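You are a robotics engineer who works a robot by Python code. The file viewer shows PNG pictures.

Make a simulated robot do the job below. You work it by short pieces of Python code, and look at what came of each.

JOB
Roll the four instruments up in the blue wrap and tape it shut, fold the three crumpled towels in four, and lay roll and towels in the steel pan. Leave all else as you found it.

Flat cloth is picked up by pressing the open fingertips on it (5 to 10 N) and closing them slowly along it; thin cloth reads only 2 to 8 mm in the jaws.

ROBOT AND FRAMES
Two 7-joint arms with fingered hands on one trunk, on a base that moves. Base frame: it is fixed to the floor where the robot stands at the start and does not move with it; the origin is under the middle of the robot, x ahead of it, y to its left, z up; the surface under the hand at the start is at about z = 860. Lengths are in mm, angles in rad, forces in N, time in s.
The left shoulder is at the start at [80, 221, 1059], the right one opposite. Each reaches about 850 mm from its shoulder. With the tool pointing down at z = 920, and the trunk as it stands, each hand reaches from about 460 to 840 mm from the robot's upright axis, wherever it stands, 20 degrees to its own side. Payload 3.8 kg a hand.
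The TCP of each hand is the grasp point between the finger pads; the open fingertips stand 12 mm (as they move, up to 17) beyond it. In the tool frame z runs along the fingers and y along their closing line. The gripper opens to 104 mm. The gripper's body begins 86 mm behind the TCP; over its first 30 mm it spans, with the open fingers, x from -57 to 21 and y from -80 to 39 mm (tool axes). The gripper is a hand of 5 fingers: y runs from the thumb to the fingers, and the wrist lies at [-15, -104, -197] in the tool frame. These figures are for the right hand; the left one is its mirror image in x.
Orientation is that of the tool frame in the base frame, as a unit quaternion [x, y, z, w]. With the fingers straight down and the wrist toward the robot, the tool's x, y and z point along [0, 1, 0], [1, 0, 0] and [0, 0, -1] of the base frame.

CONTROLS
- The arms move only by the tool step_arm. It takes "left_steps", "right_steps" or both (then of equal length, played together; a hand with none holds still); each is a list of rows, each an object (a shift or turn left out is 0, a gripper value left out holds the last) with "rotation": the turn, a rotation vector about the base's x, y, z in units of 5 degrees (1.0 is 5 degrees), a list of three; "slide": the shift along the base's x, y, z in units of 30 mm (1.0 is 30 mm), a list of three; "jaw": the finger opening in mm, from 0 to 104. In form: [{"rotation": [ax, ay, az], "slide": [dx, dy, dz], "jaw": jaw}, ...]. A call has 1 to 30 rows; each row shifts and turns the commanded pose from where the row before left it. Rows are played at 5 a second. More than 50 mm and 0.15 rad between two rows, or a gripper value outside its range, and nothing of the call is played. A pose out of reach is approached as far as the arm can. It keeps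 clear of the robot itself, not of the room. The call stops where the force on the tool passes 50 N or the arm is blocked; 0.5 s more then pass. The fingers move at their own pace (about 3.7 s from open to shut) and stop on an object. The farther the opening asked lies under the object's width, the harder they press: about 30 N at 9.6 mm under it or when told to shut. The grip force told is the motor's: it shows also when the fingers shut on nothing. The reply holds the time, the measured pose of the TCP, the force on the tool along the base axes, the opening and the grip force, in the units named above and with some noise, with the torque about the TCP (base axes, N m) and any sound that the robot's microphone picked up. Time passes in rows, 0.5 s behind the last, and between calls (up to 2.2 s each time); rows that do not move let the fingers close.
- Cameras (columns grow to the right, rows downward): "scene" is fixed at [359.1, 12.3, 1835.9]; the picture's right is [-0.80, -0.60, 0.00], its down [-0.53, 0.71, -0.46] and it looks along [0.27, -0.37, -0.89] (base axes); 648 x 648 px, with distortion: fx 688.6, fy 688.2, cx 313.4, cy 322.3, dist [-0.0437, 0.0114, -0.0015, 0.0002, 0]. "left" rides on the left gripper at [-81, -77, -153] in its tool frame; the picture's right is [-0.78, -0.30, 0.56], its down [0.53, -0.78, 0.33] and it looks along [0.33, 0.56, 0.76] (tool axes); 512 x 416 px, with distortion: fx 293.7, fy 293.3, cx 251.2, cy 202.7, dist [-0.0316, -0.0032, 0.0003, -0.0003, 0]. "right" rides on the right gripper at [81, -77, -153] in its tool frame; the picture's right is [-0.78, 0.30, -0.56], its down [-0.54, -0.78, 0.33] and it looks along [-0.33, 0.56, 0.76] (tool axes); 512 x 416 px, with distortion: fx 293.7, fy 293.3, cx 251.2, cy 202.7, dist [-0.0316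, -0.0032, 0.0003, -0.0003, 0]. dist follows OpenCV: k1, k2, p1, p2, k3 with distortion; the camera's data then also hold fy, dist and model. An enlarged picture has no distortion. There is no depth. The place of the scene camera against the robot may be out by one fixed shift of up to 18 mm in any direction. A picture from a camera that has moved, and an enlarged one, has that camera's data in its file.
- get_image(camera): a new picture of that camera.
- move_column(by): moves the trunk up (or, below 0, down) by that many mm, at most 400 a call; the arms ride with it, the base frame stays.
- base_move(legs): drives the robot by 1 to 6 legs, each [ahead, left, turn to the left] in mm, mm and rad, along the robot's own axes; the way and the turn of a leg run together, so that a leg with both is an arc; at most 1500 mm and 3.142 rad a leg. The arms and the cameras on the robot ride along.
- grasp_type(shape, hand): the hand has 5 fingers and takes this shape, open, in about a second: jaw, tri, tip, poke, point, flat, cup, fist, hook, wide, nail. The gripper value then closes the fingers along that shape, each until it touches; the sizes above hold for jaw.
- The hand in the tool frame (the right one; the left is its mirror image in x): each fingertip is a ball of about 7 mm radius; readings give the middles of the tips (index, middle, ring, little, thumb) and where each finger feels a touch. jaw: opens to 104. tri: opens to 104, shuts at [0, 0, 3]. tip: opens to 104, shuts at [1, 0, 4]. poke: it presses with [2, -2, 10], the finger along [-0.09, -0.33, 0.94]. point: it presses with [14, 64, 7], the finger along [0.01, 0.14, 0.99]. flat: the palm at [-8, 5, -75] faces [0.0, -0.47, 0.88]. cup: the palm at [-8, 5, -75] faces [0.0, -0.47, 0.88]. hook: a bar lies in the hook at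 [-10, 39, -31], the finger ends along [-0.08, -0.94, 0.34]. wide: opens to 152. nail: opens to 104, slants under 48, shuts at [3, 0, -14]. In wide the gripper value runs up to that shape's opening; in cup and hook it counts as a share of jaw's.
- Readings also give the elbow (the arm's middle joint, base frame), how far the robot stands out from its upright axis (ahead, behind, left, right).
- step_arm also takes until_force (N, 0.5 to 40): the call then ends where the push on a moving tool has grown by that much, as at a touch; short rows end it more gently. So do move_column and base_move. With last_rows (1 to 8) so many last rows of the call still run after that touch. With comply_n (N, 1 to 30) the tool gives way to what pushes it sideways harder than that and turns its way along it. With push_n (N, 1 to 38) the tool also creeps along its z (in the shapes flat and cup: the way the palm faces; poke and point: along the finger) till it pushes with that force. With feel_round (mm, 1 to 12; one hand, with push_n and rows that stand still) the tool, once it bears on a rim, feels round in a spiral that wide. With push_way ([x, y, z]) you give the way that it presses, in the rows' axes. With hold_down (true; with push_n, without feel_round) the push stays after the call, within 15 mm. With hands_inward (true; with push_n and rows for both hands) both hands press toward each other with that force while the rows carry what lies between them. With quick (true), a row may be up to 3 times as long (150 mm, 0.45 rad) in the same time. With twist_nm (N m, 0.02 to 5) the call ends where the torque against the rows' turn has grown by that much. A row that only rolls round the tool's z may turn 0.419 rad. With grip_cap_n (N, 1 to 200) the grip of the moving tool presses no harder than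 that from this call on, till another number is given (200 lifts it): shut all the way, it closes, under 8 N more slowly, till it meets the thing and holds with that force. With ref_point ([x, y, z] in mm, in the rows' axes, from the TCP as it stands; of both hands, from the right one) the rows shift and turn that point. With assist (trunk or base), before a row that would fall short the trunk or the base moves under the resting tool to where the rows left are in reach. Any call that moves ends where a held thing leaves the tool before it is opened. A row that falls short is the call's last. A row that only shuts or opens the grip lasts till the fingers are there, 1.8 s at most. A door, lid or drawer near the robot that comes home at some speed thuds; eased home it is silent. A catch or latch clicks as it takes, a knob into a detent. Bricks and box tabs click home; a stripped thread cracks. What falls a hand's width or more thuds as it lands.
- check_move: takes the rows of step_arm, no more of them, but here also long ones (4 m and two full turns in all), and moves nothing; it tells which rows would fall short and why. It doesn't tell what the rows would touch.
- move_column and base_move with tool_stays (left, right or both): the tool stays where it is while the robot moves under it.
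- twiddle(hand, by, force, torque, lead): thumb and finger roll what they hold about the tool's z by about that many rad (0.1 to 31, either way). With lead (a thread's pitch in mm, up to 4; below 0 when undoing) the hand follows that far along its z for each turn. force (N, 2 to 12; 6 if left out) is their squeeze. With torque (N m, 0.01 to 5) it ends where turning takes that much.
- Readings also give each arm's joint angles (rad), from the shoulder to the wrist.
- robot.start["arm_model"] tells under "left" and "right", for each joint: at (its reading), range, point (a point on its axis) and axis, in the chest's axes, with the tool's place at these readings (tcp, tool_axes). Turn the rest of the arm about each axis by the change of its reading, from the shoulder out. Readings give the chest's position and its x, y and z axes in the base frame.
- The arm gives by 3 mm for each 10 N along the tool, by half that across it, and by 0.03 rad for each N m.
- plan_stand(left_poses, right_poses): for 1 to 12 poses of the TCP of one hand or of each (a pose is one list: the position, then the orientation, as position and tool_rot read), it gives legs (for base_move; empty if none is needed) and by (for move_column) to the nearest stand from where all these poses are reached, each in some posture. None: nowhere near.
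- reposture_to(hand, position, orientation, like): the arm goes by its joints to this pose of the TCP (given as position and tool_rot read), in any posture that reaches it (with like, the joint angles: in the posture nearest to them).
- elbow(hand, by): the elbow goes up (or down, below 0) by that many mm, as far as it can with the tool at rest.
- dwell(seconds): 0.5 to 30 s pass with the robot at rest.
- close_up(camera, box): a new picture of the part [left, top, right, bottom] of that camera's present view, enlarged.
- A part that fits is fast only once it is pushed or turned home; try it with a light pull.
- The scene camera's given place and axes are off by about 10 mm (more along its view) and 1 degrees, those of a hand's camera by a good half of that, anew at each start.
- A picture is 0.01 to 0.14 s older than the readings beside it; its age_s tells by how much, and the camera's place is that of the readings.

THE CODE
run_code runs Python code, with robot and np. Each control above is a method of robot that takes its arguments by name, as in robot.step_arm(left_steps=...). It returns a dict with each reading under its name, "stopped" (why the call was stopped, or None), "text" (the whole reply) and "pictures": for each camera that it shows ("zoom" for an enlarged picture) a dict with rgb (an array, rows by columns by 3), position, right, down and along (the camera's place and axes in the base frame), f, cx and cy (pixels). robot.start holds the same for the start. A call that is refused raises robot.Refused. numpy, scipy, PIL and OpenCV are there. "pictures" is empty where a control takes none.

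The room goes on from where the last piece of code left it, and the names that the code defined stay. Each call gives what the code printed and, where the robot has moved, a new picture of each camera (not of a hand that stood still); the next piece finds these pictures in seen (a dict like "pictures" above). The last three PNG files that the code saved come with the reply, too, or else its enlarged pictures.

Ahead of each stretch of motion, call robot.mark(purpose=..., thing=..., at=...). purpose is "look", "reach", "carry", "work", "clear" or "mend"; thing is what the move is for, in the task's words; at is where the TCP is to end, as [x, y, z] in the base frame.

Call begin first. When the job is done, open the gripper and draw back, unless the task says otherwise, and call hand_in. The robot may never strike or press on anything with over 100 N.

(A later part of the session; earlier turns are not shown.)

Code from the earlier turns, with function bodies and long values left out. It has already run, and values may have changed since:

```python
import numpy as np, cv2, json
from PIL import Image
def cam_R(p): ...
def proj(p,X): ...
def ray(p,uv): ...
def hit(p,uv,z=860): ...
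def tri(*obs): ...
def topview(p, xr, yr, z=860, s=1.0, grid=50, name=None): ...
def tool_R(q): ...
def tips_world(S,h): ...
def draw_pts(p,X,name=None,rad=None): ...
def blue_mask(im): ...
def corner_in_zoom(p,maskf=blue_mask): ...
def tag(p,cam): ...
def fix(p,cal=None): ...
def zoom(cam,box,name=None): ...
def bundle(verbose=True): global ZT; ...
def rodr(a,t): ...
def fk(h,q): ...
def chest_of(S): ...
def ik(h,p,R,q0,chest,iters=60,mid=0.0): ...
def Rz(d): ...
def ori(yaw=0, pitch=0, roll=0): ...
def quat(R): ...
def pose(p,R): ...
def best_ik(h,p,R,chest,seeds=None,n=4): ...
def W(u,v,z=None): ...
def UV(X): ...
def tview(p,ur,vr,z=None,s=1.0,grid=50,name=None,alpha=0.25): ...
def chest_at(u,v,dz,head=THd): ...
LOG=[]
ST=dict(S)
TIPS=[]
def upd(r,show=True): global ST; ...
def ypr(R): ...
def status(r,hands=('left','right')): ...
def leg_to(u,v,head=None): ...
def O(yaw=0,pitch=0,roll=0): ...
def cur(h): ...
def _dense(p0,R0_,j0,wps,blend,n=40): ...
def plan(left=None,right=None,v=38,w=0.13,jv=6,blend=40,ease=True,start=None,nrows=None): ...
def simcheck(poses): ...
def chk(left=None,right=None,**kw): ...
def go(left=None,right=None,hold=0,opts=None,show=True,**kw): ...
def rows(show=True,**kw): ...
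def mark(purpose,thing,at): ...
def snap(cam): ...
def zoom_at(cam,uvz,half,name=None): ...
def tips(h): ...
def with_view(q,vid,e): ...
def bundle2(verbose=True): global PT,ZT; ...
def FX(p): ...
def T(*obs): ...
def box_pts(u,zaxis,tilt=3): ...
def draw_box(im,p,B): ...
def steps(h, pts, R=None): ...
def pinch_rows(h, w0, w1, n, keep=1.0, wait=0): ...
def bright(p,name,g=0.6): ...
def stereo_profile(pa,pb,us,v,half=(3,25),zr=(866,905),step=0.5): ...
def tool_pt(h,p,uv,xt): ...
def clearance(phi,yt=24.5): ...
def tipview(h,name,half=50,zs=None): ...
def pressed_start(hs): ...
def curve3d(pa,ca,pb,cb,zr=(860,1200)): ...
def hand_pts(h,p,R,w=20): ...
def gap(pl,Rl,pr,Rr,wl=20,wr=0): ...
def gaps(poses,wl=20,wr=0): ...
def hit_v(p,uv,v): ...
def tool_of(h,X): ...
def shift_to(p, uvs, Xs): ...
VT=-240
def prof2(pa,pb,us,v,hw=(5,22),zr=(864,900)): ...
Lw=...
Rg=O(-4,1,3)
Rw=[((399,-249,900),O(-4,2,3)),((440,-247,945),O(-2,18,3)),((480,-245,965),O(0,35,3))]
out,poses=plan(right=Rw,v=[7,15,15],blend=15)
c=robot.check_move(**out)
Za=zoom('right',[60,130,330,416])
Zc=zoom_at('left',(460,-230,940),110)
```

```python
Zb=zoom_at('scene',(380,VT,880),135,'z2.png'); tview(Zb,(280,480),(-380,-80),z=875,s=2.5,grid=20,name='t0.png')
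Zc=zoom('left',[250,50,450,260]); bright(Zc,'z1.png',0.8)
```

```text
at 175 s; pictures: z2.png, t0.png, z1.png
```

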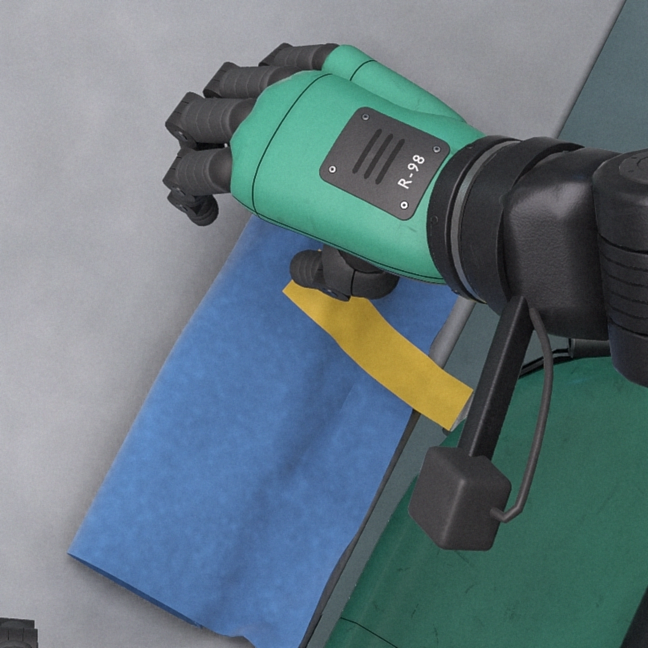

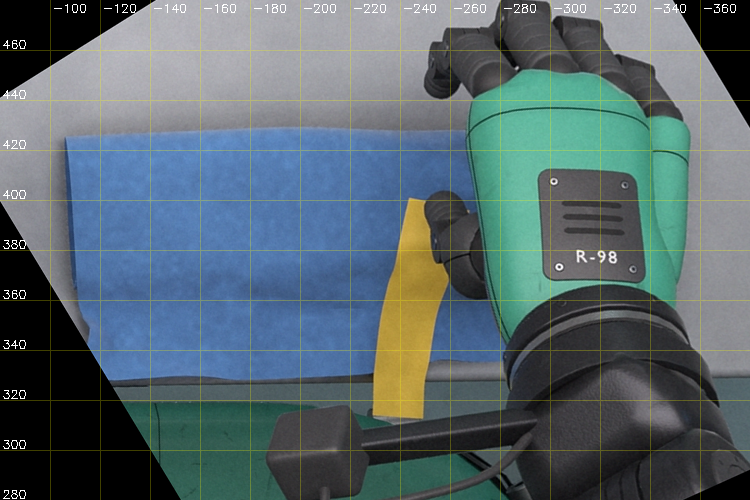

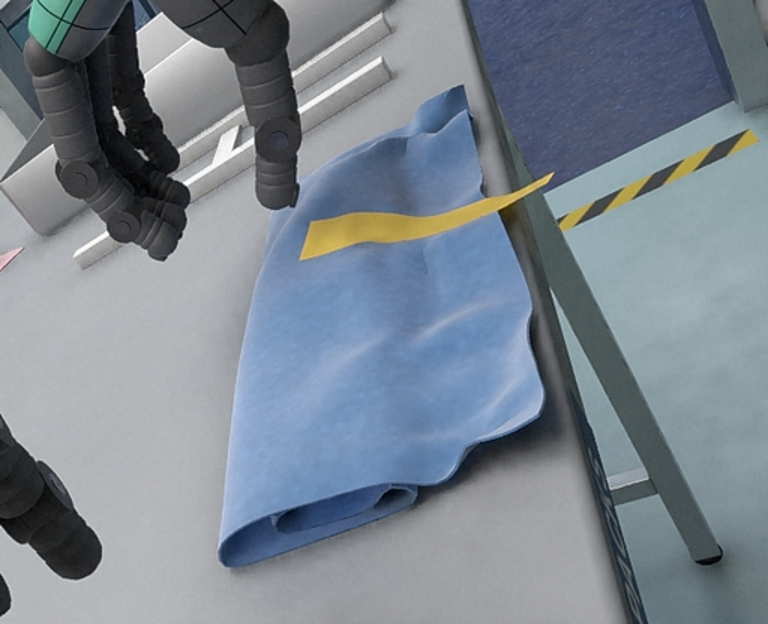

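```python
import inspect
ps=snap('scene'); pl=snap('left'); pr=snap('right')
bright(ps,'s.png',1.0); bright(pl,'l.png',0.8); bright(pr,'r.png',0.8)
print(tips('right'), tips('left'))
```

```text
[[ 444.3 -242.2  922.9]
 [ 444.1 -259.8  921.4]
 [ 442.1 -276.   924.9]
 [ 443.  -291.3  936. ]
 [ 395.4 -245.   914.1]] [[426.2 -63.2 926.7]
 [420.6 -17.8 959.4]
 [433.6  -6.7 965.1]
 [443.    0.5 971.7]
 [414.9 -29.  908.4]]
at 175 s; pictures: s.png, l.png, r.png
```

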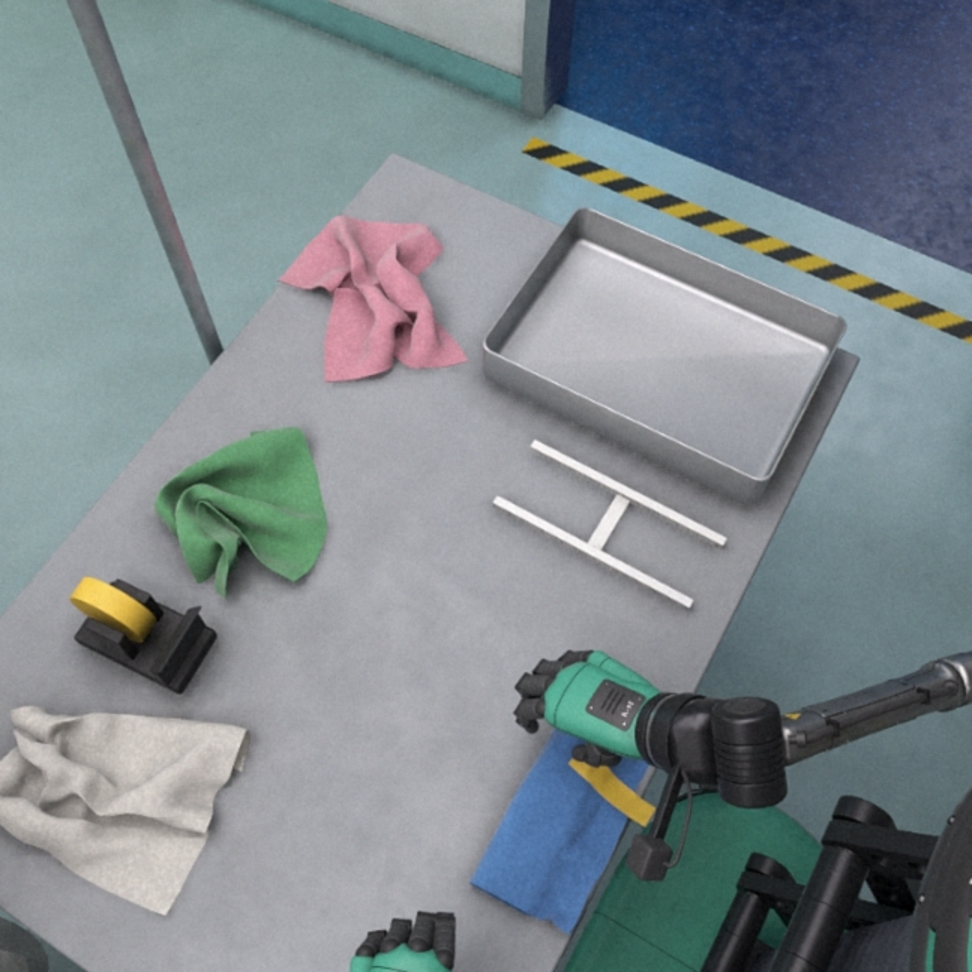

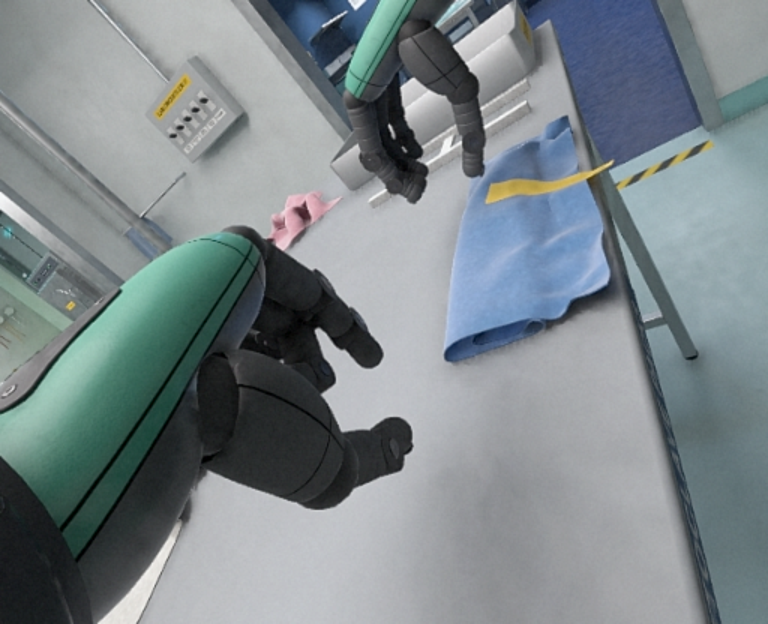

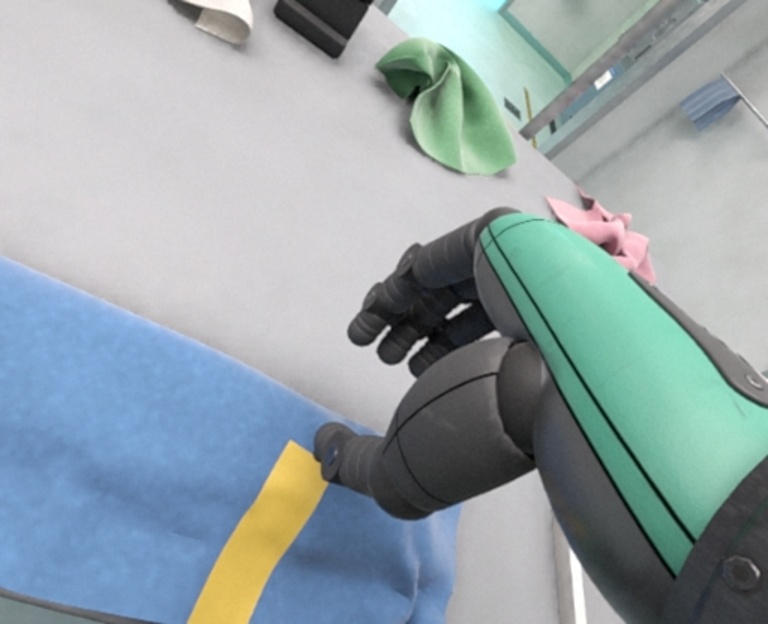

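```python
zl=zoom('left',[270,50,450,260],'zl.png')
zs=zoom_at('scene',(385,-230,875),150,'zs.png')
tview(pr,(300,480),(-380,-90),z=880,s=3,grid=20,name='tv.png')
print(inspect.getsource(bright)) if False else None
```

```text
at 175 s; pictures: zl.png, zs.png, tv.png
```

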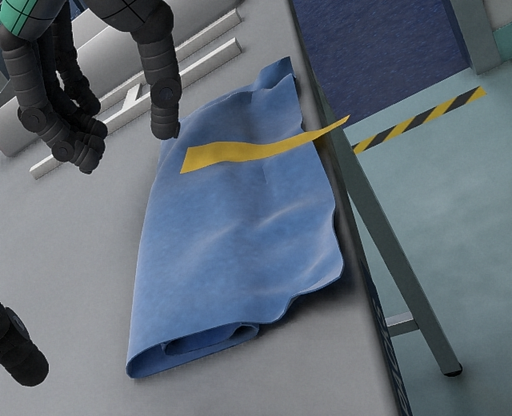

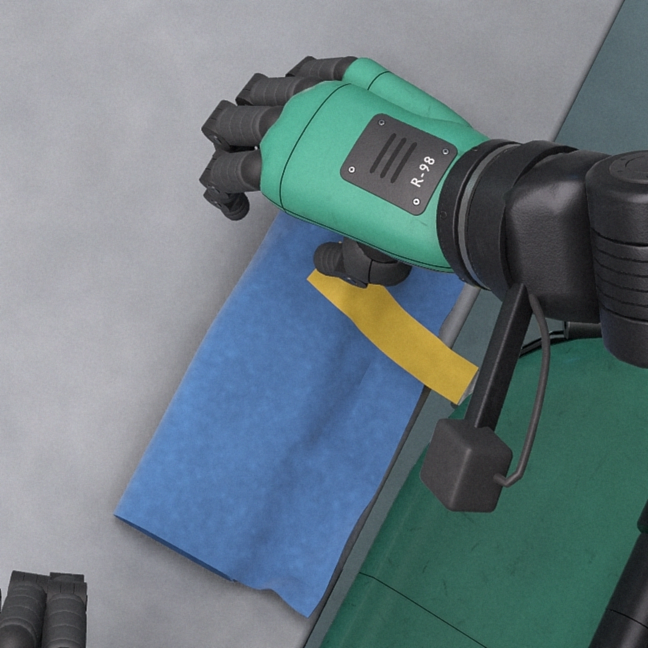

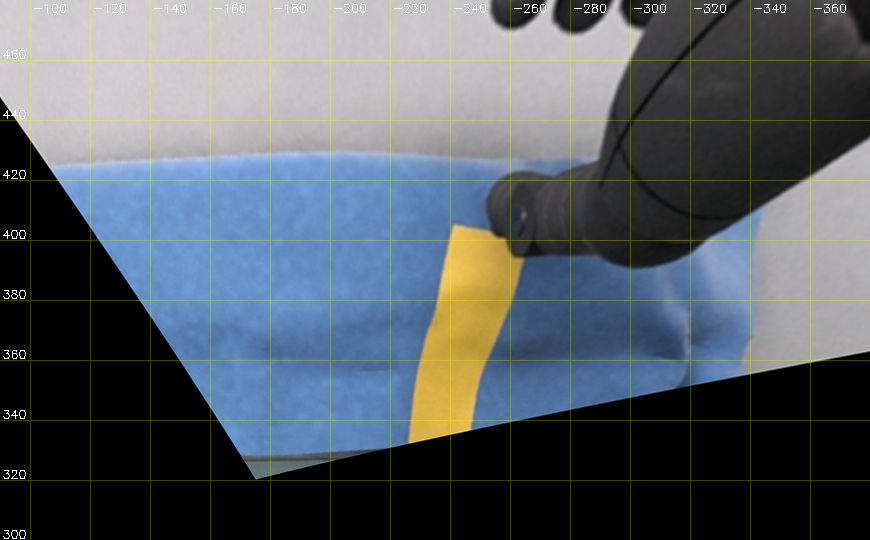

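```python
zr=zoom('right',[90,250,294,416],'zr.png')
zl2=zoom('left',[320,85,420,166],'zl2.png')
```

```text
at 175 s; pictures: zr.png, zl2.png
```

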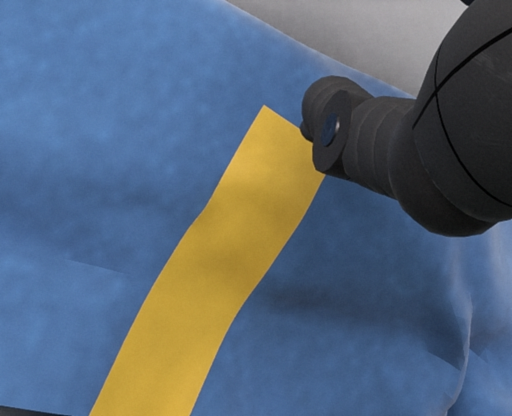

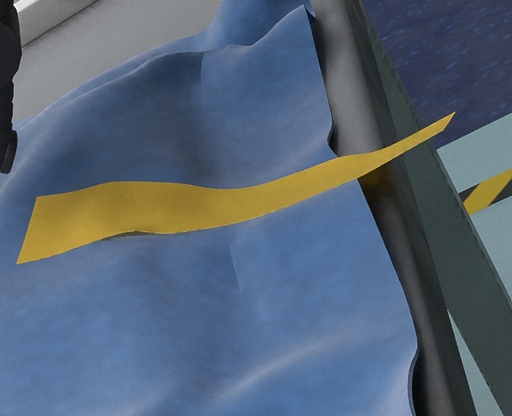

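```python
ca=[(17,263),(60,252),(105,239),(137,231),(190,232),(232,226),(270,213),(310,197),(359,179),(400,156),(445,130)]
# scene zoom left edge of tape (toward +v)
cb=[(307,278),(330,298),(355,325),(385,353),(420,379),(460,405)]
print(curve3d(zl2,ca,zs,cb,zr=(855,910)))
cr=[(263,105),(235,155),(208,205),(185,235),(150,292),(120,352),(90,415)]
print(curve3d(zl2,ca,zr,cr,zr=(855,910)))
print(curve3d(zr,cr,zs,cb,zr=(855,910)))
```

```text
[[ 405.4 -240.2  883.5   11. ]
 [ 396.7 -242.   880.     0.2]
 [ 386.4 -240.1  878.5    0.6]
 [ 379.3 -238.2  877.5    0.5]
 [ 370.  -237.   872.     0.4]
 [ 362.  -235.5  869.5    0.4]
 [ 354.1 -233.9  869.     0.2]
 [ 346.1 -233.2  868.5    0.3]
 [ 336.8 -232.5  867.5    0.4]
 [ 328.5 -231.5  868.5    0.5]
 [ 319.8 -230.8  869.5    0.6]]
[[ 405.4 -240.2  883.5    7.2]
 [ 395.6 -238.8  881.5    0.7]
 [ 385.5 -236.9  880.     1.4]
 [ 378.7 -236.1  878.5    1.2]
 [ 369.3 -234.   873.5    1.4]
 [ 361.5 -233.5  870.5    1.4]
 [ 353.7 -231.9  870.     1.3]
 [ 345.6 -230.3  870.     1.1]
 [ 336.4 -229.6  869.     0.6]
 [ 328.4 -230.5  869.    23.3]
 [ 320.1 -234.6  867.5   77.6]]
[[ 401.  -238.2  889.     5.4]
 [ 398.3 -246.2  855.     3.8]
 [ 371.2 -230.2  897.5    2.6]
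 [ 371.7 -237.1  864.5    3.8]
 [ 358.9 -236.1  855.     4.2]
 [ 345.4 -234.3  855.     3.7]
 [ 332.6 -232.8  855.     4.1]]
at 175 s; pictures: none, as the robot has not moved
```

```python
seenw={}
for h,s,w,t in TIPS:
    if h=='right' and s=='jaw': seenw[int(round(w/4)*4)]=(w,t)
for k in sorted(seenw): print(seenw[k][0], seenw[k][1].round(1).tolist())
for L in LOG[-5:]:
    print(L.get('text','')[:900]); print('--')
```

```text
2.0 [[2.0, 9.8, 3.5], [-10.5, 5.2, 1.6], [-26.7, 0.9, -0.2], [-43.5, 4.0, -12.6], [2.4, -1.4, 0.0]]
3.5 [[5.4, 9.2, 3.8], [-10.5, 5.2, 1.6], [-27.7, 1.8, 0.0], [-41.9, 5.5, -12.3], [1.7, -2.3, -0.8]]
8.2 [[5.9, 8.4, 2.5], [-11.6, 8.9, 2.4], [-28.5, 8.4, -0.1], [-42.7, 10.3, -11.7], [-0.3, -0.3, -0.4]]
20.3 [[6.6, 17.4, 4.3], [-11.0, 16.8, 3.8], [-28.2, 15.4, 0.1], [-41.8, 13.4, -11.5], [0.5, -17.2, 2.8]]
25.4 [[5.9, 19.4, 4.5], [-11.4, 19.1, 3.4], [-27.0, 19.6, -0.7], [-42.3, 21.2, -11.7], [0.5, -19.2, 3.2]]
27.3 [[5.6, 19.8, 3.2], [-11.1, 19.5, 2.1], [-26.1, 20.3, -0.1], [-42.6, 22.7, -11.8], [0.2, -19.1, 1.6]]
31.6 [[6.2, 22.2, 3.7], [-10.7, 22.3, 4.0], [-25.9, 22.7, -0.5], [-43.2, 24.3, -12.3], [0.4, -23.2, 3.4]]
35.9 [[6.5, 24.5, 3.6], [-11.2, 25.0, 4.2], [-27.2, 24.5, -0.4], [-41.8, 28.1, -11.9], [1.0, -25.0, 3.6]]
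44.9 [[5.8, 31.9, 4.0], [-10.3, 32.7, 3.9], [-27.4, 30.1, -0.9], [-43.3, 27.6, -12.1], [0.8, -29.1, 2.7]]
49.5 [[6.2, 31.6, 3.7], [-11.0, 32.1, 4.0], [-28.1, 33.3, -0.1], [-42.8, 35.6, -11.2], [-0.2, -33.1, 3.7]]
53.4 [[5.6, 34.3, 4.8], [-10.7, 34.2, 4.0], [-27.0, 33.9, -0.2], [-42.6, 37.0, -12.0], [-1.2, -35.4, 2.8]]
61.6 [[6.1, 38.5, 3.9], [-11.0, 37.6, 4.1], [-28.1, 39.5, -0.2], [-42.5, 41.4, -12.8], [-0.2, -39.4, 3.5]]
65.5 [[6.4, 39.9, 4.2], [-11.3, 40.3, 4.6], [-27.6, 41.4, -0.2], [-42.4, 43.1, -12.9], [-0.3, -42.2, 3.2]]
79.6 [[5.7, 45.4, 5.0], [-10.7, 46.3, 3.2], [-28.4, 45.9, 0.2], [-42.9, 48.8, -14.2], [0.2, -46.3, 3.3]]
83.9 [[6.2, 48.1, 4.6], [-10.7, 47.9, 3.8], [-26.8, 49.1, 0.3], [-43.1, 48.9, -14.5], [0.3, -48.0, 3.1]]
103.7 [[6.4, 58.4, 2.9], [-10.9, 58.7, 3.1], [-27.9, 59.2, 0.5], [-43.1, 57.1, -19.7], [-0.2, -59.4, 2.3]]
t: 162.1
left_position: [324.8, -174.4, 883.6]
left_tool_rot: [0.659, 0.719, 0.164, 0.149]
left_wrist_force: [0.3, 0.2, -0.3]
left_moment: [-0.01, 0.0, -0.02]
left_grip_width: 23.0
left_grip_force: 0.1
left_shape: tip
left_fingertips: [[0.0, 16.6, 3.4], [8.8, -4.1, -46.7], [24.6, -7.2, -54.8], [35.8, -7.6, -62.5], [0.6, -18.8, 3.0]]
left_joint angles: [0.41, 0.604, -1.766, 2.124, -0.798, -1.646, 1.723]
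left_elbow: [153.0, 148.1, 1078.0]
right_position: [404.5, -195.6, 902.2]
right_tool_rot: [-0.005, 0.956, 0.289, -0.047]
right_wrist_force: [0.5, -0.6, 4.4]
right_moment: [0.1, -0.01, -0.05]
right_grip_width: 31.6
right_grip_force: 0.0
right_shape: jaw
right_fingertips: [[6.2, 22.2, 3.7], [-10.7, 22.3, 4.0], [-25.9, 22.7, -0.5], [-43.2, 24.3, -12.3], [0.4, -23.2, 3.4]]
right_joint angles: [0.325, 0.744, -0.918, 1.707, 2.035, -0.764, -1.464]
right_elbow: [213.1, -613.9, 1103.1]
left joints 
--
t: 166.5
left_position: [422.2, -8.5, 920.2]
left_tool_rot: [0.951, 0.193, 0.048, 0.237]
left_wrist_force: [0.6, -0.2, -0.7]
left_moment: [-0.04, 0.06, -0.07]
left_grip_width: 27.7
left_grip_force: 0.0
left_shape: tip
left_fingertips: [[0.1, 20.2, 3.3], [8.8, -4.1, -46.7], [24.6, -7.2, -54.8], [35.8, -7.6, -62.5], [-0.1, -20.2, 2.5]]
left_joint angles: [0.897, 1.299, -1.614, 1.798, -0.225, 0.569, 1.073]
left_elbow: [128.9, 278.1, 1247.8]
right_position: [420.4, -213.9, 892.8]
right_tool_rot: [0.675, 0.737, 0.033, -0.008]
right_wrist_force: [0.0, 0.0, -0.1]
right_moment: [0.01, 0.0, 0.0]
right_grip_width: 61.6
right_grip_force: 0.0
right_shape: jaw
right_fingertips: [[6.1, 38.5, 3.9], [-11.0, 37.6, 4.1], [-28.1, 39.5, -0.2], [-42.5, 41.4, -12.8], [-0.2, -39.4, 3.5]]
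right_joint angles: [-0.038, 0.325, -0.799, 2.096, -0.3, -1.337, 0.895]
right_elbow: [122.0, -513.9, 1032.9]
left joints all
--
t: 168.5
left_position: [422.1, -8.5, 920.2]
left_tool_rot: [0.951, 0.193, 0.048, 0.237]
left_wrist_force: [0.5, -0.1, -0.6]
left_moment: [-0.04, 0.05, -0.05]
left_grip_width: 27.7
left_grip_force: 0.0
left_shape: tip
left_fingertips: [[0.1, 20.2, 3.3], [8.8, -4.1, -46.7], [24.6, -7.2, -54.8], [35.8, -7.6, -62.5], [-0.1, -20.2, 2.5]]
left_joint angles: [0.897, 1.3, -1.614, 1.798, -0.225, 0.567, 1.073]
left_elbow: [128.9, 278.1, 1247.8]
right_position: [423.1, -213.4, 878.3]
right_tool_rot: [0.701, 0.713, 0.023, -0.012]
right_wrist_force: [0.1, -0.2, 1.0]
right_moment: [0.01, 0.0, 0.01]
right_grip_width: 65.5
right_grip_force: 0.0
right_shape: jaw
right_fingertips: [[6.4, 39.9, 4.2], [-11.3, 40.3, 4.6], [-27.6, 41.4, -0.2], [-42.4, 43.1, -12.9], [-0.3, -42.2, 3.2]]
right_touch: [-, [-15.1, 40.0, 11.4], -, -, -]
right_joint angles: [-0.04, 0.279, -0.796, 2.033, -0.34, -1.351, 0.942]
right_
--
t: 171.2
left_position: [422.2, -8.4, 920.2]
left_tool_rot: [0.951, 0.193, 0.048, 0.237]
left_wrist_force: [0.6, -0.1, -0.4]
left_mean force: [0.6, -0.14, -0.64]
left_moment: [-0.02, 0.05, -0.05]
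left_grip_width: 27.7
left_grip_force: 0.1
left_shape: tip
left_fingertips: [[0.1, 20.2, 3.3], [8.8, -4.1, -46.7], [24.6, -7.2, -54.8], [35.8, -7.6, -62.5], [-0.1, -20.2, 2.5]]
left_joint angles: [0.897, 1.3, -1.614, 1.798, -0.225, 0.567, 1.073]
left_elbow: [128.9, 278.1, 1247.8]
right_position: [417.3, -213.5, 878.7]
right_tool_rot: [0.701, 0.713, 0.023, -0.011]
right_wrist_force: [0.7, 0.2, 0.9]
right_mean force: [0.55, 0.14, 0.73]
right_moment: [0.02, 0.03, 0.02]
right_grip_width: 44.9
right_grip_force: 17.3
right_shape: jaw
right_fingertips: [[5.8, 31.9, 4.0], [-10.3, 32.7, 3.9], [-27.4, 30.1, -0.9], [-43.3, 27.6, -12.1], [0.8, -29.1, 2.7]]
right_touch: [[5.4, 25.8, 4.1], -, [-27.1, 24.7, -0
--
t: 175.3
left_position: [422.4, -8.4, 920.1]
left_tool_rot: [0.951, 0.193, 0.048, 0.237]
left_wrist_force: [0.5, -0.1, -0.7]
left_moment: [-0.05, 0.05, -0.06]
left_grip_width: 27.7
left_grip_force: 0.0
left_shape: tip
left_fingertips: [[0.1, 20.2, 3.3], [8.8, -4.1, -46.7], [24.6, -7.2, -54.8], [35.8, -7.6, -62.5], [-0.1, -20.2, 2.5]]
left_joint angles: [0.897, 1.3, -1.614, 1.798, -0.225, 0.567, 1.073]
left_elbow: [128.9, 278.1, 1247.8]
right_position: [439.1, -210.4, 921.9]
right_tool_rot: [0.691, 0.717, 0.082, 0.039]
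right_wrist_force: [0.4, -0.4, -0.5]
right_moment: [0.08, -0.01, 0.04]
right_grip_width: 35.9
right_grip_force: 0.1
right_shape: jaw
right_fingertips: [[6.5, 24.5, 3.6], [-11.2, 25.0, 4.2], [-27.2, 24.5, -0.4], [-41.8, 28.1, -11.9], [1.0, -25.0, 3.6]]
right_joint angles: [-0.038, 0.304, -0.819, 2.128, -0.452, -1.323, 0.955]
right_elbow: [121.1, -508.0, 1031.0]
right joints 
--
at 175 s; pictures: none, as the robot has not moved
```

```python
R1=O(-4,1,3)
mark('mend','roll',(403,-246,877.5))
r=go(right=[((404,-246,899),R1,66),((403,-246,877.5),R1,66)],v=[10,8],jv=5,blend=8)
r=rows(right_steps=[{'jaw':52.0},{'jaw':40.0},{'jaw':20.0},{'jaw':0.0},{},{},{}],grip_cap_n=25)
print(ST['right_touch'],ST['right_fingertips'])
zl=zoom('left',[270,50,450,260],'zl.png'); zr=zoom_at('right',(400,-245,875),70,'zr.png')
```

```text
t 177.6 stopped: None
  right uvz [ 402.9 -246.4  878.4] ypr [-4.2  0.9  3.2] F [-0.2, -0.2, 1.4] w 64.4 gf 0.0 q [-0.05  0.26 -0.79  2.03 -0.35 -1.35  0.93]
  extra {'right_touch': [None, [-15.8, 38.5, 11.6], None, None, None], "right joints allow a turn about the tool's z of": [0.524, -4.538]}
t 179.9 stopped: None
  right uvz [ 402.  -246.1  880.5] ypr [-4.   1.1  3.2] F [-2.4, -0.9, 4.7] w 38.6 gf 24.7 q [-0.05  0.26 -0.79  2.04 -0.35 -1.35  0.94]
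  extra {'left_mean force': [0.56, -0.16, -0.58], 'right_mean force': [-2.29, -0.38, 3.2], 'right_touch': [[6.0, 22.6, 5.5], [-11.4, 22.0, 3.9], None, None, [0.1, -25.4, 2.2]], "right joints allow a turn about the tool's z of": [0.524, -4.538]}
[[6.0, 22.6, 5.5], [-11.4, 22.0, 3.9], None, None, [0.1, -25.4, 2.2]] [[6.7, 28.8, 5.0], [-11.4, 27.8, 3.5], [-27.1, 26.2, 0.3], [-42.9, 23.9, -12.2], [-0.6, -33.1, 3.2]]
at 180 s; pictures: scene, right, zl.png, zr.png
```

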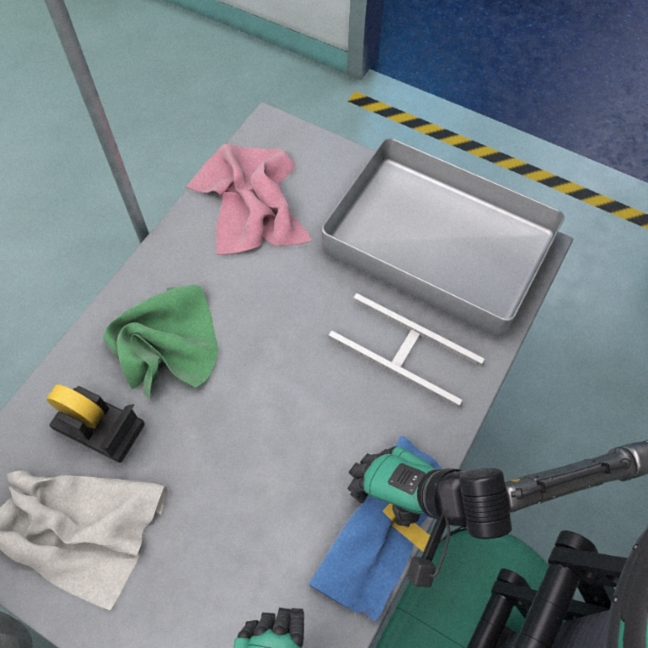

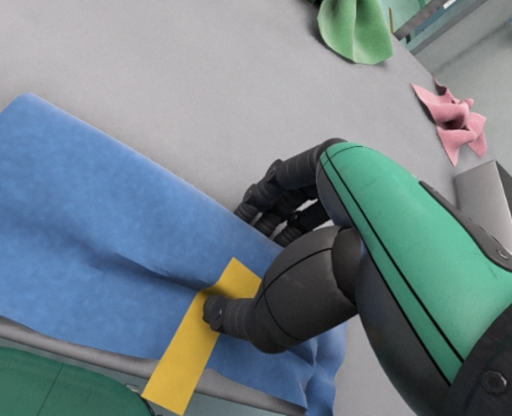

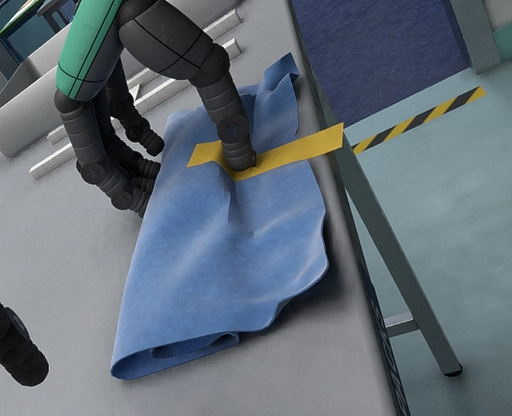

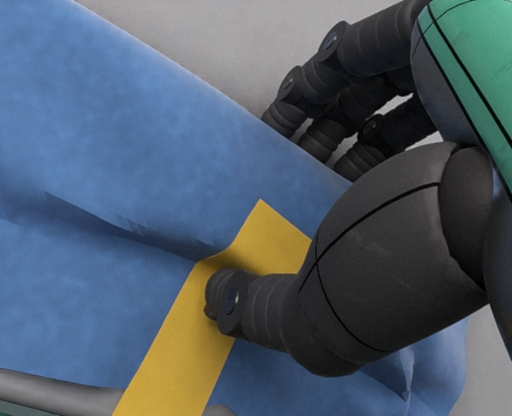

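```python
mark('work','roll',(412,-246,905))
r=go(right=[((405,-246,888),O(-4,1,3)),((412,-246,905),O(-4,3,3))],v=[3,5],blend=5,hold=1)
print(ST['right_touch'],ST['right_fingertips'])
zl=zoom('left',[270,50,450,260],'zl.png'); zr=zoom_at('right',(400,-245,890),80,'zr.png')
```

```text
t 182.3 stopped: None
  right uvz [ 410.9 -245.8  900.1] ypr [-3.8  2.7  2.8] F [-3.0, -0.2, -3.5] w 12.1 gf 24.9 q [-0.03  0.26 -0.79  2.07 -0.36 -1.38  0.91]
  extra {'right_touch': [[5.9, 5.4, 0.9], [-11.0, 6.0, 0.4], None, None, [0.5, -3.7, -5.5]], "right joints allow a turn about the tool's z of": [0.524, -4.538]}
[[5.9, 5.4, 0.9], [-11.0, 6.0, 0.4], None, None, [0.5, -3.7, -5.5]] [[5.6, 11.7, 3.2], [-11.5, 12.2, 2.9], [-27.9, 14.0, -1.4], [-43.7, 18.8, -11.4], [1.3, -9.3, 1.5]]
at 182 s; pictures: scene, right, zl.png, zr.png
```

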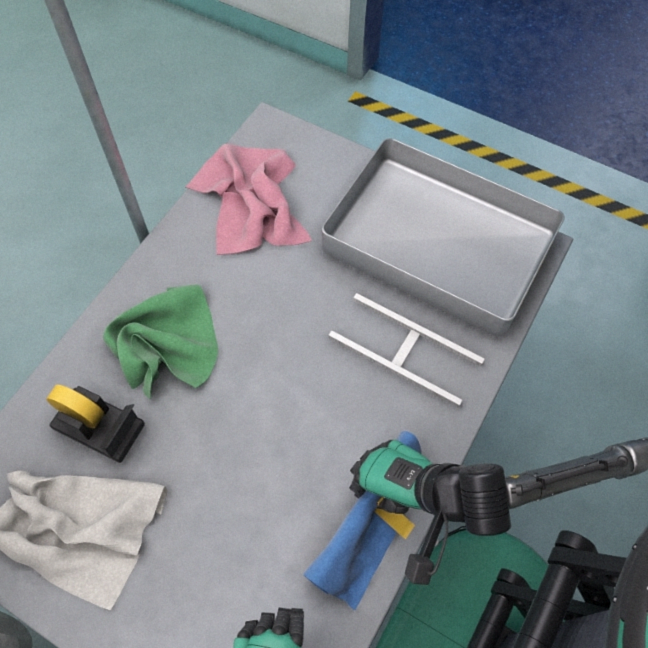

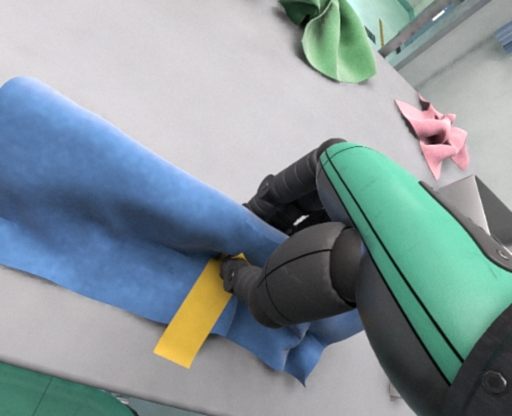

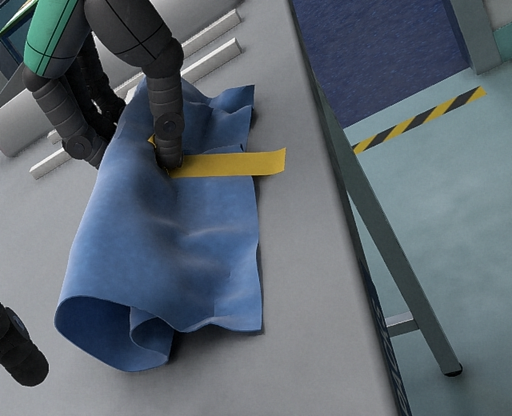

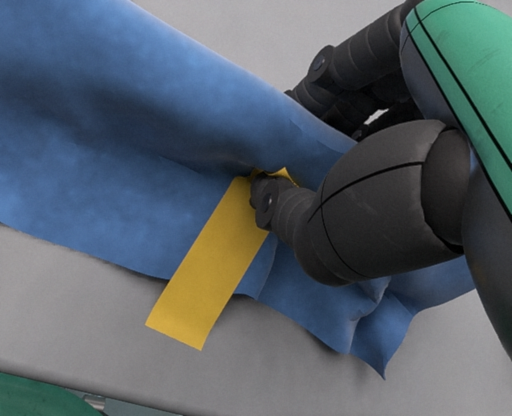

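```python
r=upd(robot.dwell(seconds=0.5)); 
zl=zoom('left',[280,150,400,247],'zl.png'); zl2=zoom('left',[290,80,400,170],'zl2.png'); zs=zoom_at('scene',(400,-230,885),140,'zs.png')
for n in ['zl.png','zl2.png']:
    im=np.array(Image.open(n)); Image.fromarray(cv2.resize((255*(im/255.)**0.65).astype(np.uint8),None,fx=1.6,fy=1.6,interpolation=cv2.INTER_CUBIC)).save(n)
```

```text
t 183.5 stopped: None
  left uvz [419.7 -44.8 920.3] ypr [-72.  28.  -0.] F [0.7, -0.4, -0.6] w 27.7 gf 0.0 q [ 0.9   1.3  -1.61  1.8  -0.22  0.57  1.07]
  right uvz [ 410.9 -246.   900.5] ypr [-3.8  2.7  2.8] F [-2.5, 0.0, -2.7] w 10.1 gf 24.9 q [-0.03  0.26 -0.79  2.07 -0.36 -1.38  0.91]
  extra {'left_mean force': [0.67, -0.21, -0.51], 'right_mean force': [-2.36, -0.14, -2.65], 'right_touch': [[7.9, 16.9, -21.2], [-9.3, 4.1, -0.9], None, None, [0.7, -5.5, -5.9]]}
at 184 s; pictures: scene, zs.png, zl.png, zl2.png
```

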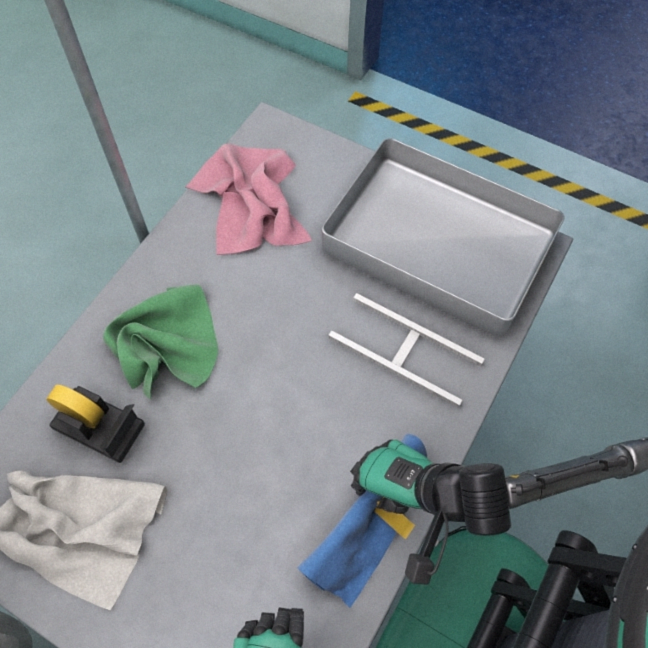

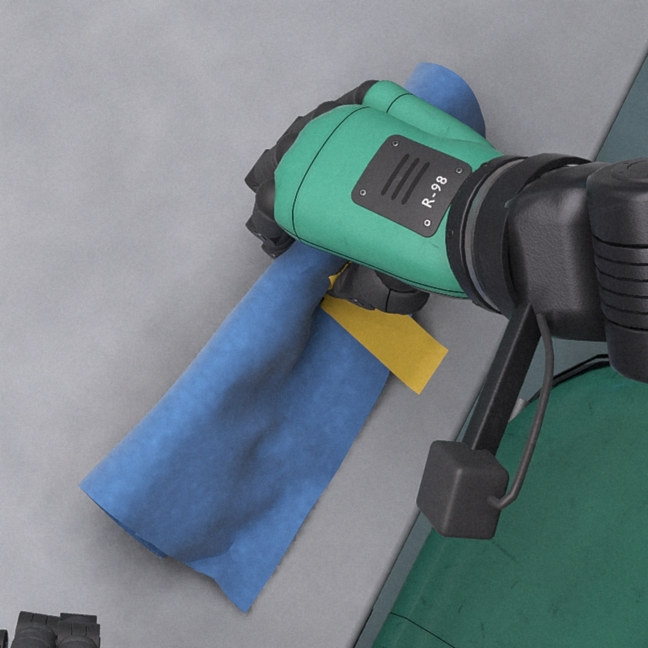

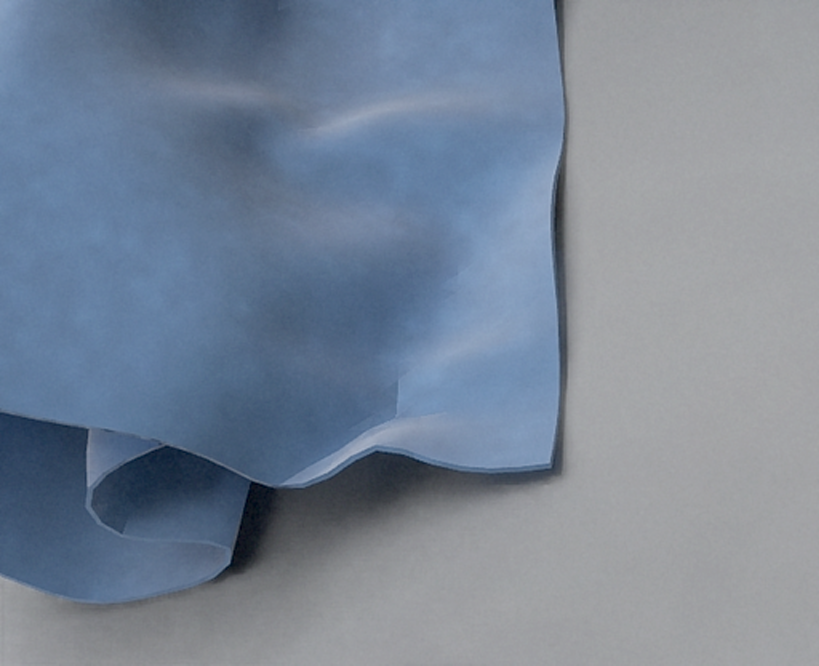

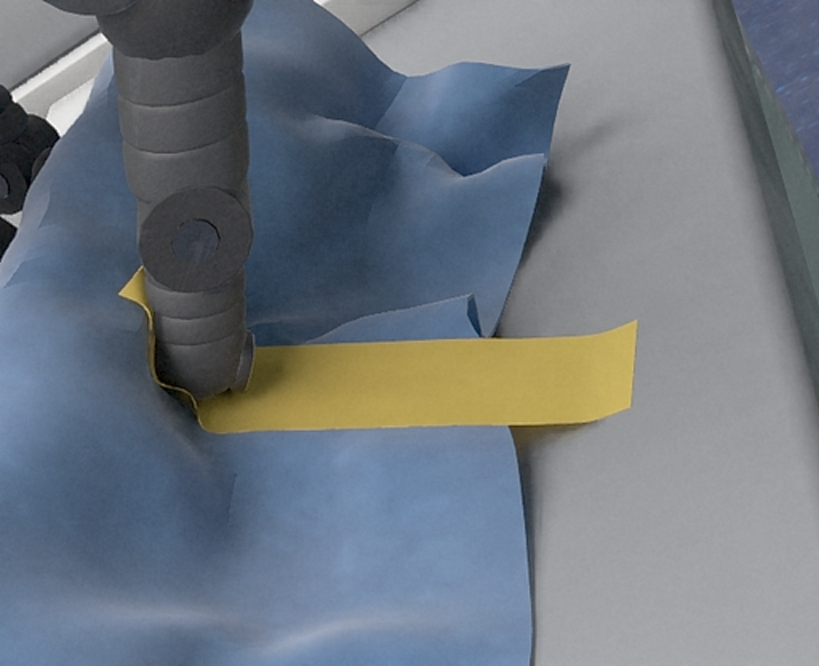

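```python
mark('work','roll',(392,-246,945))
r=go(right=[((396,-246,922),O(-4,3,3)),((392,-246,945),O(-4,3,3))],v=[6,5],blend=10,hold=2)
print(ST['right_touch'],ST['right_fingertips'])
zl=zoom('left',[250,30,450,250],'zl.png'); zr=zoom_at('right',(392,-245,920),90,'zr.png')
```

```text
t 186.3 stopped: None
  right uvz [ 394.1 -246.2  947. ] ypr [-4.3  3.3  3.2] F [0.2, -0.1, -1.1] w 8.6 gf 24.8 q [-0.04  0.26 -0.81  2.22 -0.38 -1.52  0.88]
  extra {'left_mean force': [0.66, -0.19, -0.48], 'right_mean force': [0.35, -0.01, -1.37], 'right_touch': [[0.3, 7.8, 1.7], None, None, None, [0.7, -4.0, -6.0]], "right joints allow a turn about the tool's z of": [0.524, -4.712]}
[[0.3, 7.8, 1.7], None, None, None, [0.7, -4.0, -6.0]] [[2.4, 10.7, 2.0], [-10.6, 9.7, 3.5], [-27.7, 10.5, -0.5], [-42.6, 12.6, -12.5], [2.2, -6.4, 1.0]]
at 186 s; pictures: scene, right, zl.png, zr.png
```

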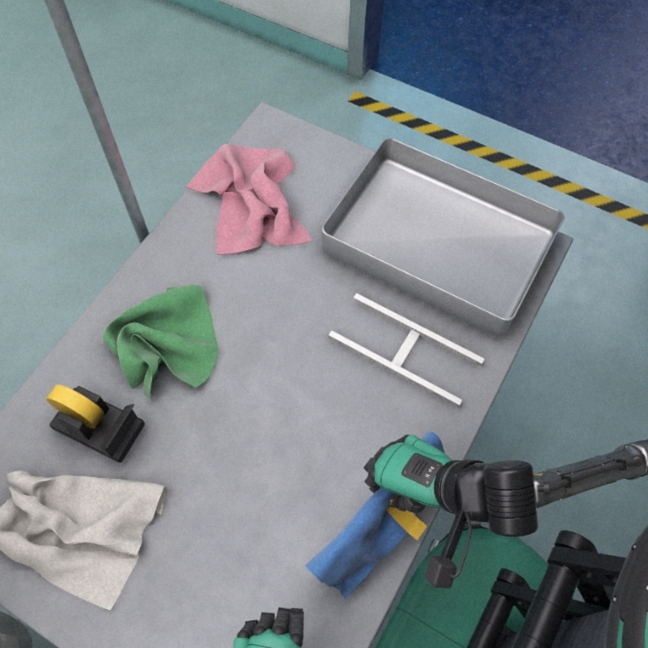

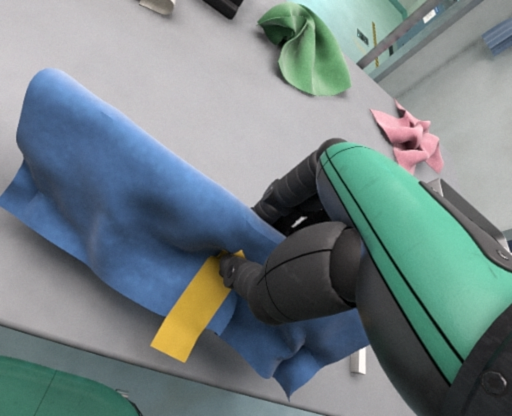

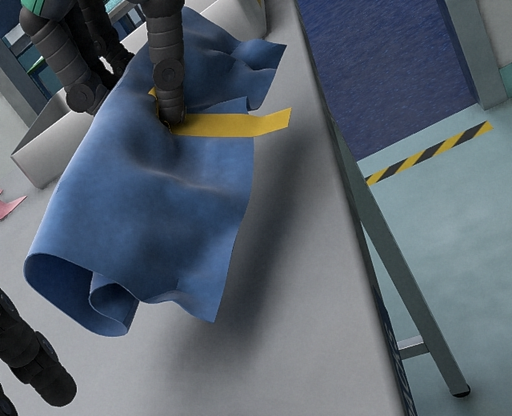

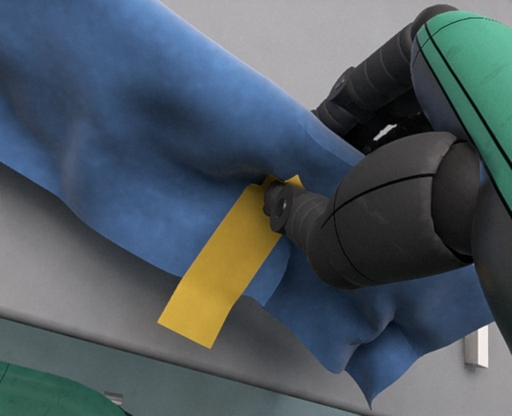

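```python
zl2=zoom('left',[285,50,385,131],'zl2.png'); zr2=zoom('right',[120,220,310,374],'zr2.png'); zs=zoom_at('scene',(380,-225,930),140,'zs.png')
for n in ['zl2.png','zr2.png']:
    im=np.array(Image.open(n)); Image.fromarray(cv2.resize((255*(im/255.)**0.75).astype(np.uint8),None,fx=1.5,fy=1.5,interpolation=cv2.INTER_CUBIC)).save(n)
print(tips('right'))
```

```text
[[ 405.1 -244.5  945.7]
 [ 403.2 -257.3  943.5]
 [ 402.6 -274.6  946.5]
 [ 402.8 -290.2  957.8]
 [ 388.  -243.5  945.8]]
at 186 s; pictures: zs.png, zl2.png, zr2.png
```

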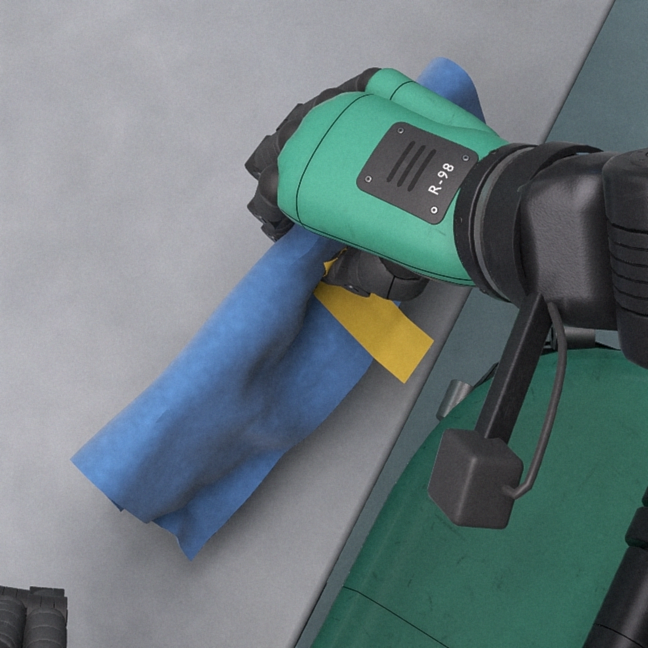

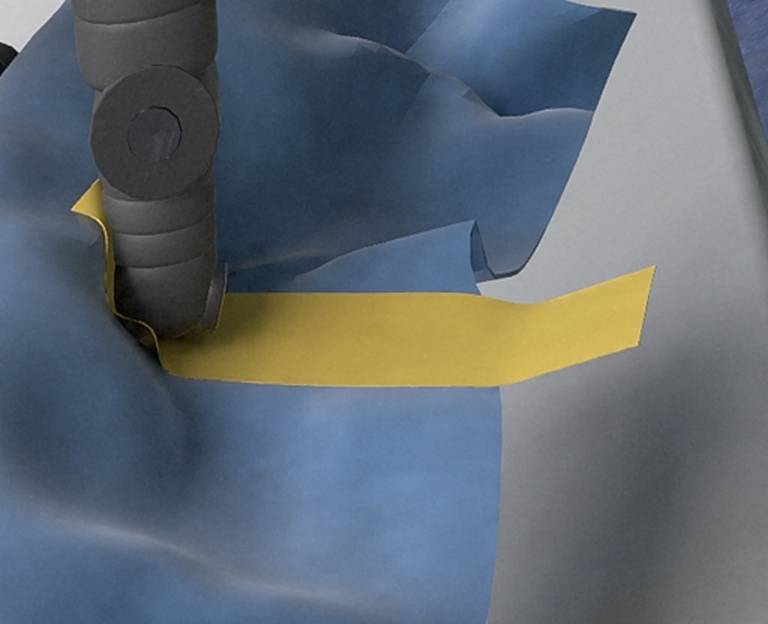

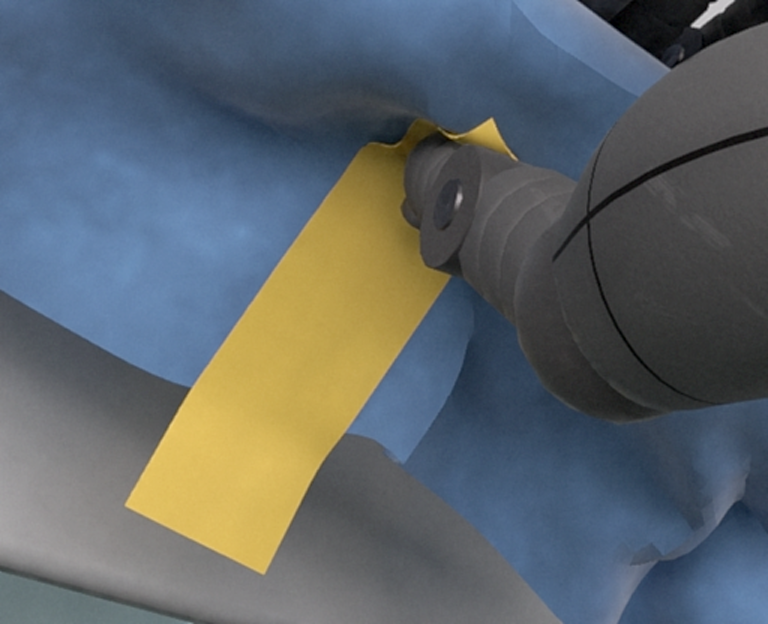

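```python
k=1/1.5
def K(p): return (p[0]*k,p[1]*k)
pairs={'end L':((638,346),(125,505),(405,383)),'end R':((655,265),(265,574),(434,339)),'edge L':((500,386),(191,388),(373,356)),'edge R':((478,294),(346,434),None),'bend L':((168,373),(362,148),(313,292)),'front L':((70,209),(492,118),None)}
for n,(a,b,c) in pairs.items():
    print(n,T((zl2,K(a)),(zr2,K(b))), T((zl2,K(a)),(zs,c)) if c else '')
pr=snap('right')
print('tail corner L',T((zl,(215,322)),(zs,(190,560))))
print('tail corner R',T((zl,(287,45)),(pr,(289,399))))
print('front top L',T((zl,(27,257)),(zs,(71,459))))
print('bottom L',T((zl,(125,335)),(zs,(122,512))))
print(UV(fix(zl)['position']))
```

```text
end L (array([ 339.5, -224.7,  905.4]), array([1.9, 1.9])) (array([ 338.7, -225.9,  905.4]), array([2.8, 2.8]))
end R (array([ 336.6, -249.4,  904.2]), array([2., 2.])) (array([ 336.1, -250. ,  904.2]), array([2.6, 2.6]))
edge L (array([ 356.4, -226.9,  909.2]), array([1.4, 1.4])) (array([ 355.7, -228. ,  909.2]), array([2.2, 2.2]))
edge R (array([ 357.6, -252.4,  912.4]), array([1.8, 1.8])) 
bend L (array([ 392.9, -233. ,  932.7]), array([0.9, 0.9])) (array([ 391.4, -233. ,  933.3]), array([2.3, 2.3]))
front L (array([ 394.7, -242.6,  956.4]), array([0.4, 0.4])) 
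tail corner L (array([ 382.9, -113.9,  890.9]), array([1.7, 1.7]))
tail corner R (array([ 333. , -326.6,  911.9]), array([1.4, 1.4]))
front top L (array([ 440. , -117.4,  956.6]), array([2.2, 2.2]))
bottom L (array([ 418.9, -112.8,  904.2]), array([3.5, 3.5]))
[ 297.61413305   61.88116298 1021.90509472]
at 186 s; pictures: none, as the robot has not moved
```

```python
wp=[((465,-246,953),O(2,58,3))]
chk(right=wp,v=10,w=0.07)
mark('work','roll',(465,-246,953))
r=go(right=wp,v=10,w=0.07,hold=1)
print(ST['right_touch'],ST['right_fingertips'])
zl=zoom('left',[190,30,400,250],'zl.png'); zr=zoom_at('right',(468,-240,920),90,'zr.png')
```

```text
sim right err 0.0 margin 0.29 q [-0.03  0.44 -1.01  1.84 -1.58 -0.98  1.82] elbow [  75. -552. 1042.]
 rows 15
every row is in reach
right fingertips at the last pose, as now bent (base frame): [[491.0, -201.0, 960.0], [493.0, -214.0, 959.0], [493.0, -230.0, 962.0], [486.0, -248.0, 969.0], [480.0, -203.0, 946.0]]
t 189.6 stopped: None
  right uvz [ 464.8 -245.2  952.1] ypr [ 2. 58.  3.] F [-0.2, -0.4, -2.1] w 7.4 gf 24.5 q [-0.03  0.44 -1.02  1.83 -1.58 -0.98  1.82]
  extra {'right_touch': [[2.2, 6.1, -0.3], [-8.7, 6.9, -0.3], None, None, [2.2, -4.8, -6.5]], "right joints allow a turn about the tool's z of": [1.047, -5.236]}
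[[2.2, 6.1, -0.3], [-8.7, 6.9, -0.3], None, None, [2.2, -4.8, -6.5]] [[2.4, 10.7, 2.0], [-11.1, 9.2, 3.3], [-27.7, 10.5, -0.5], [-42.6, 12.6, -12.5], [2.2, -6.4, 1.0]]
at 190 s; pictures: scene, right, zl.png, zr.png
```

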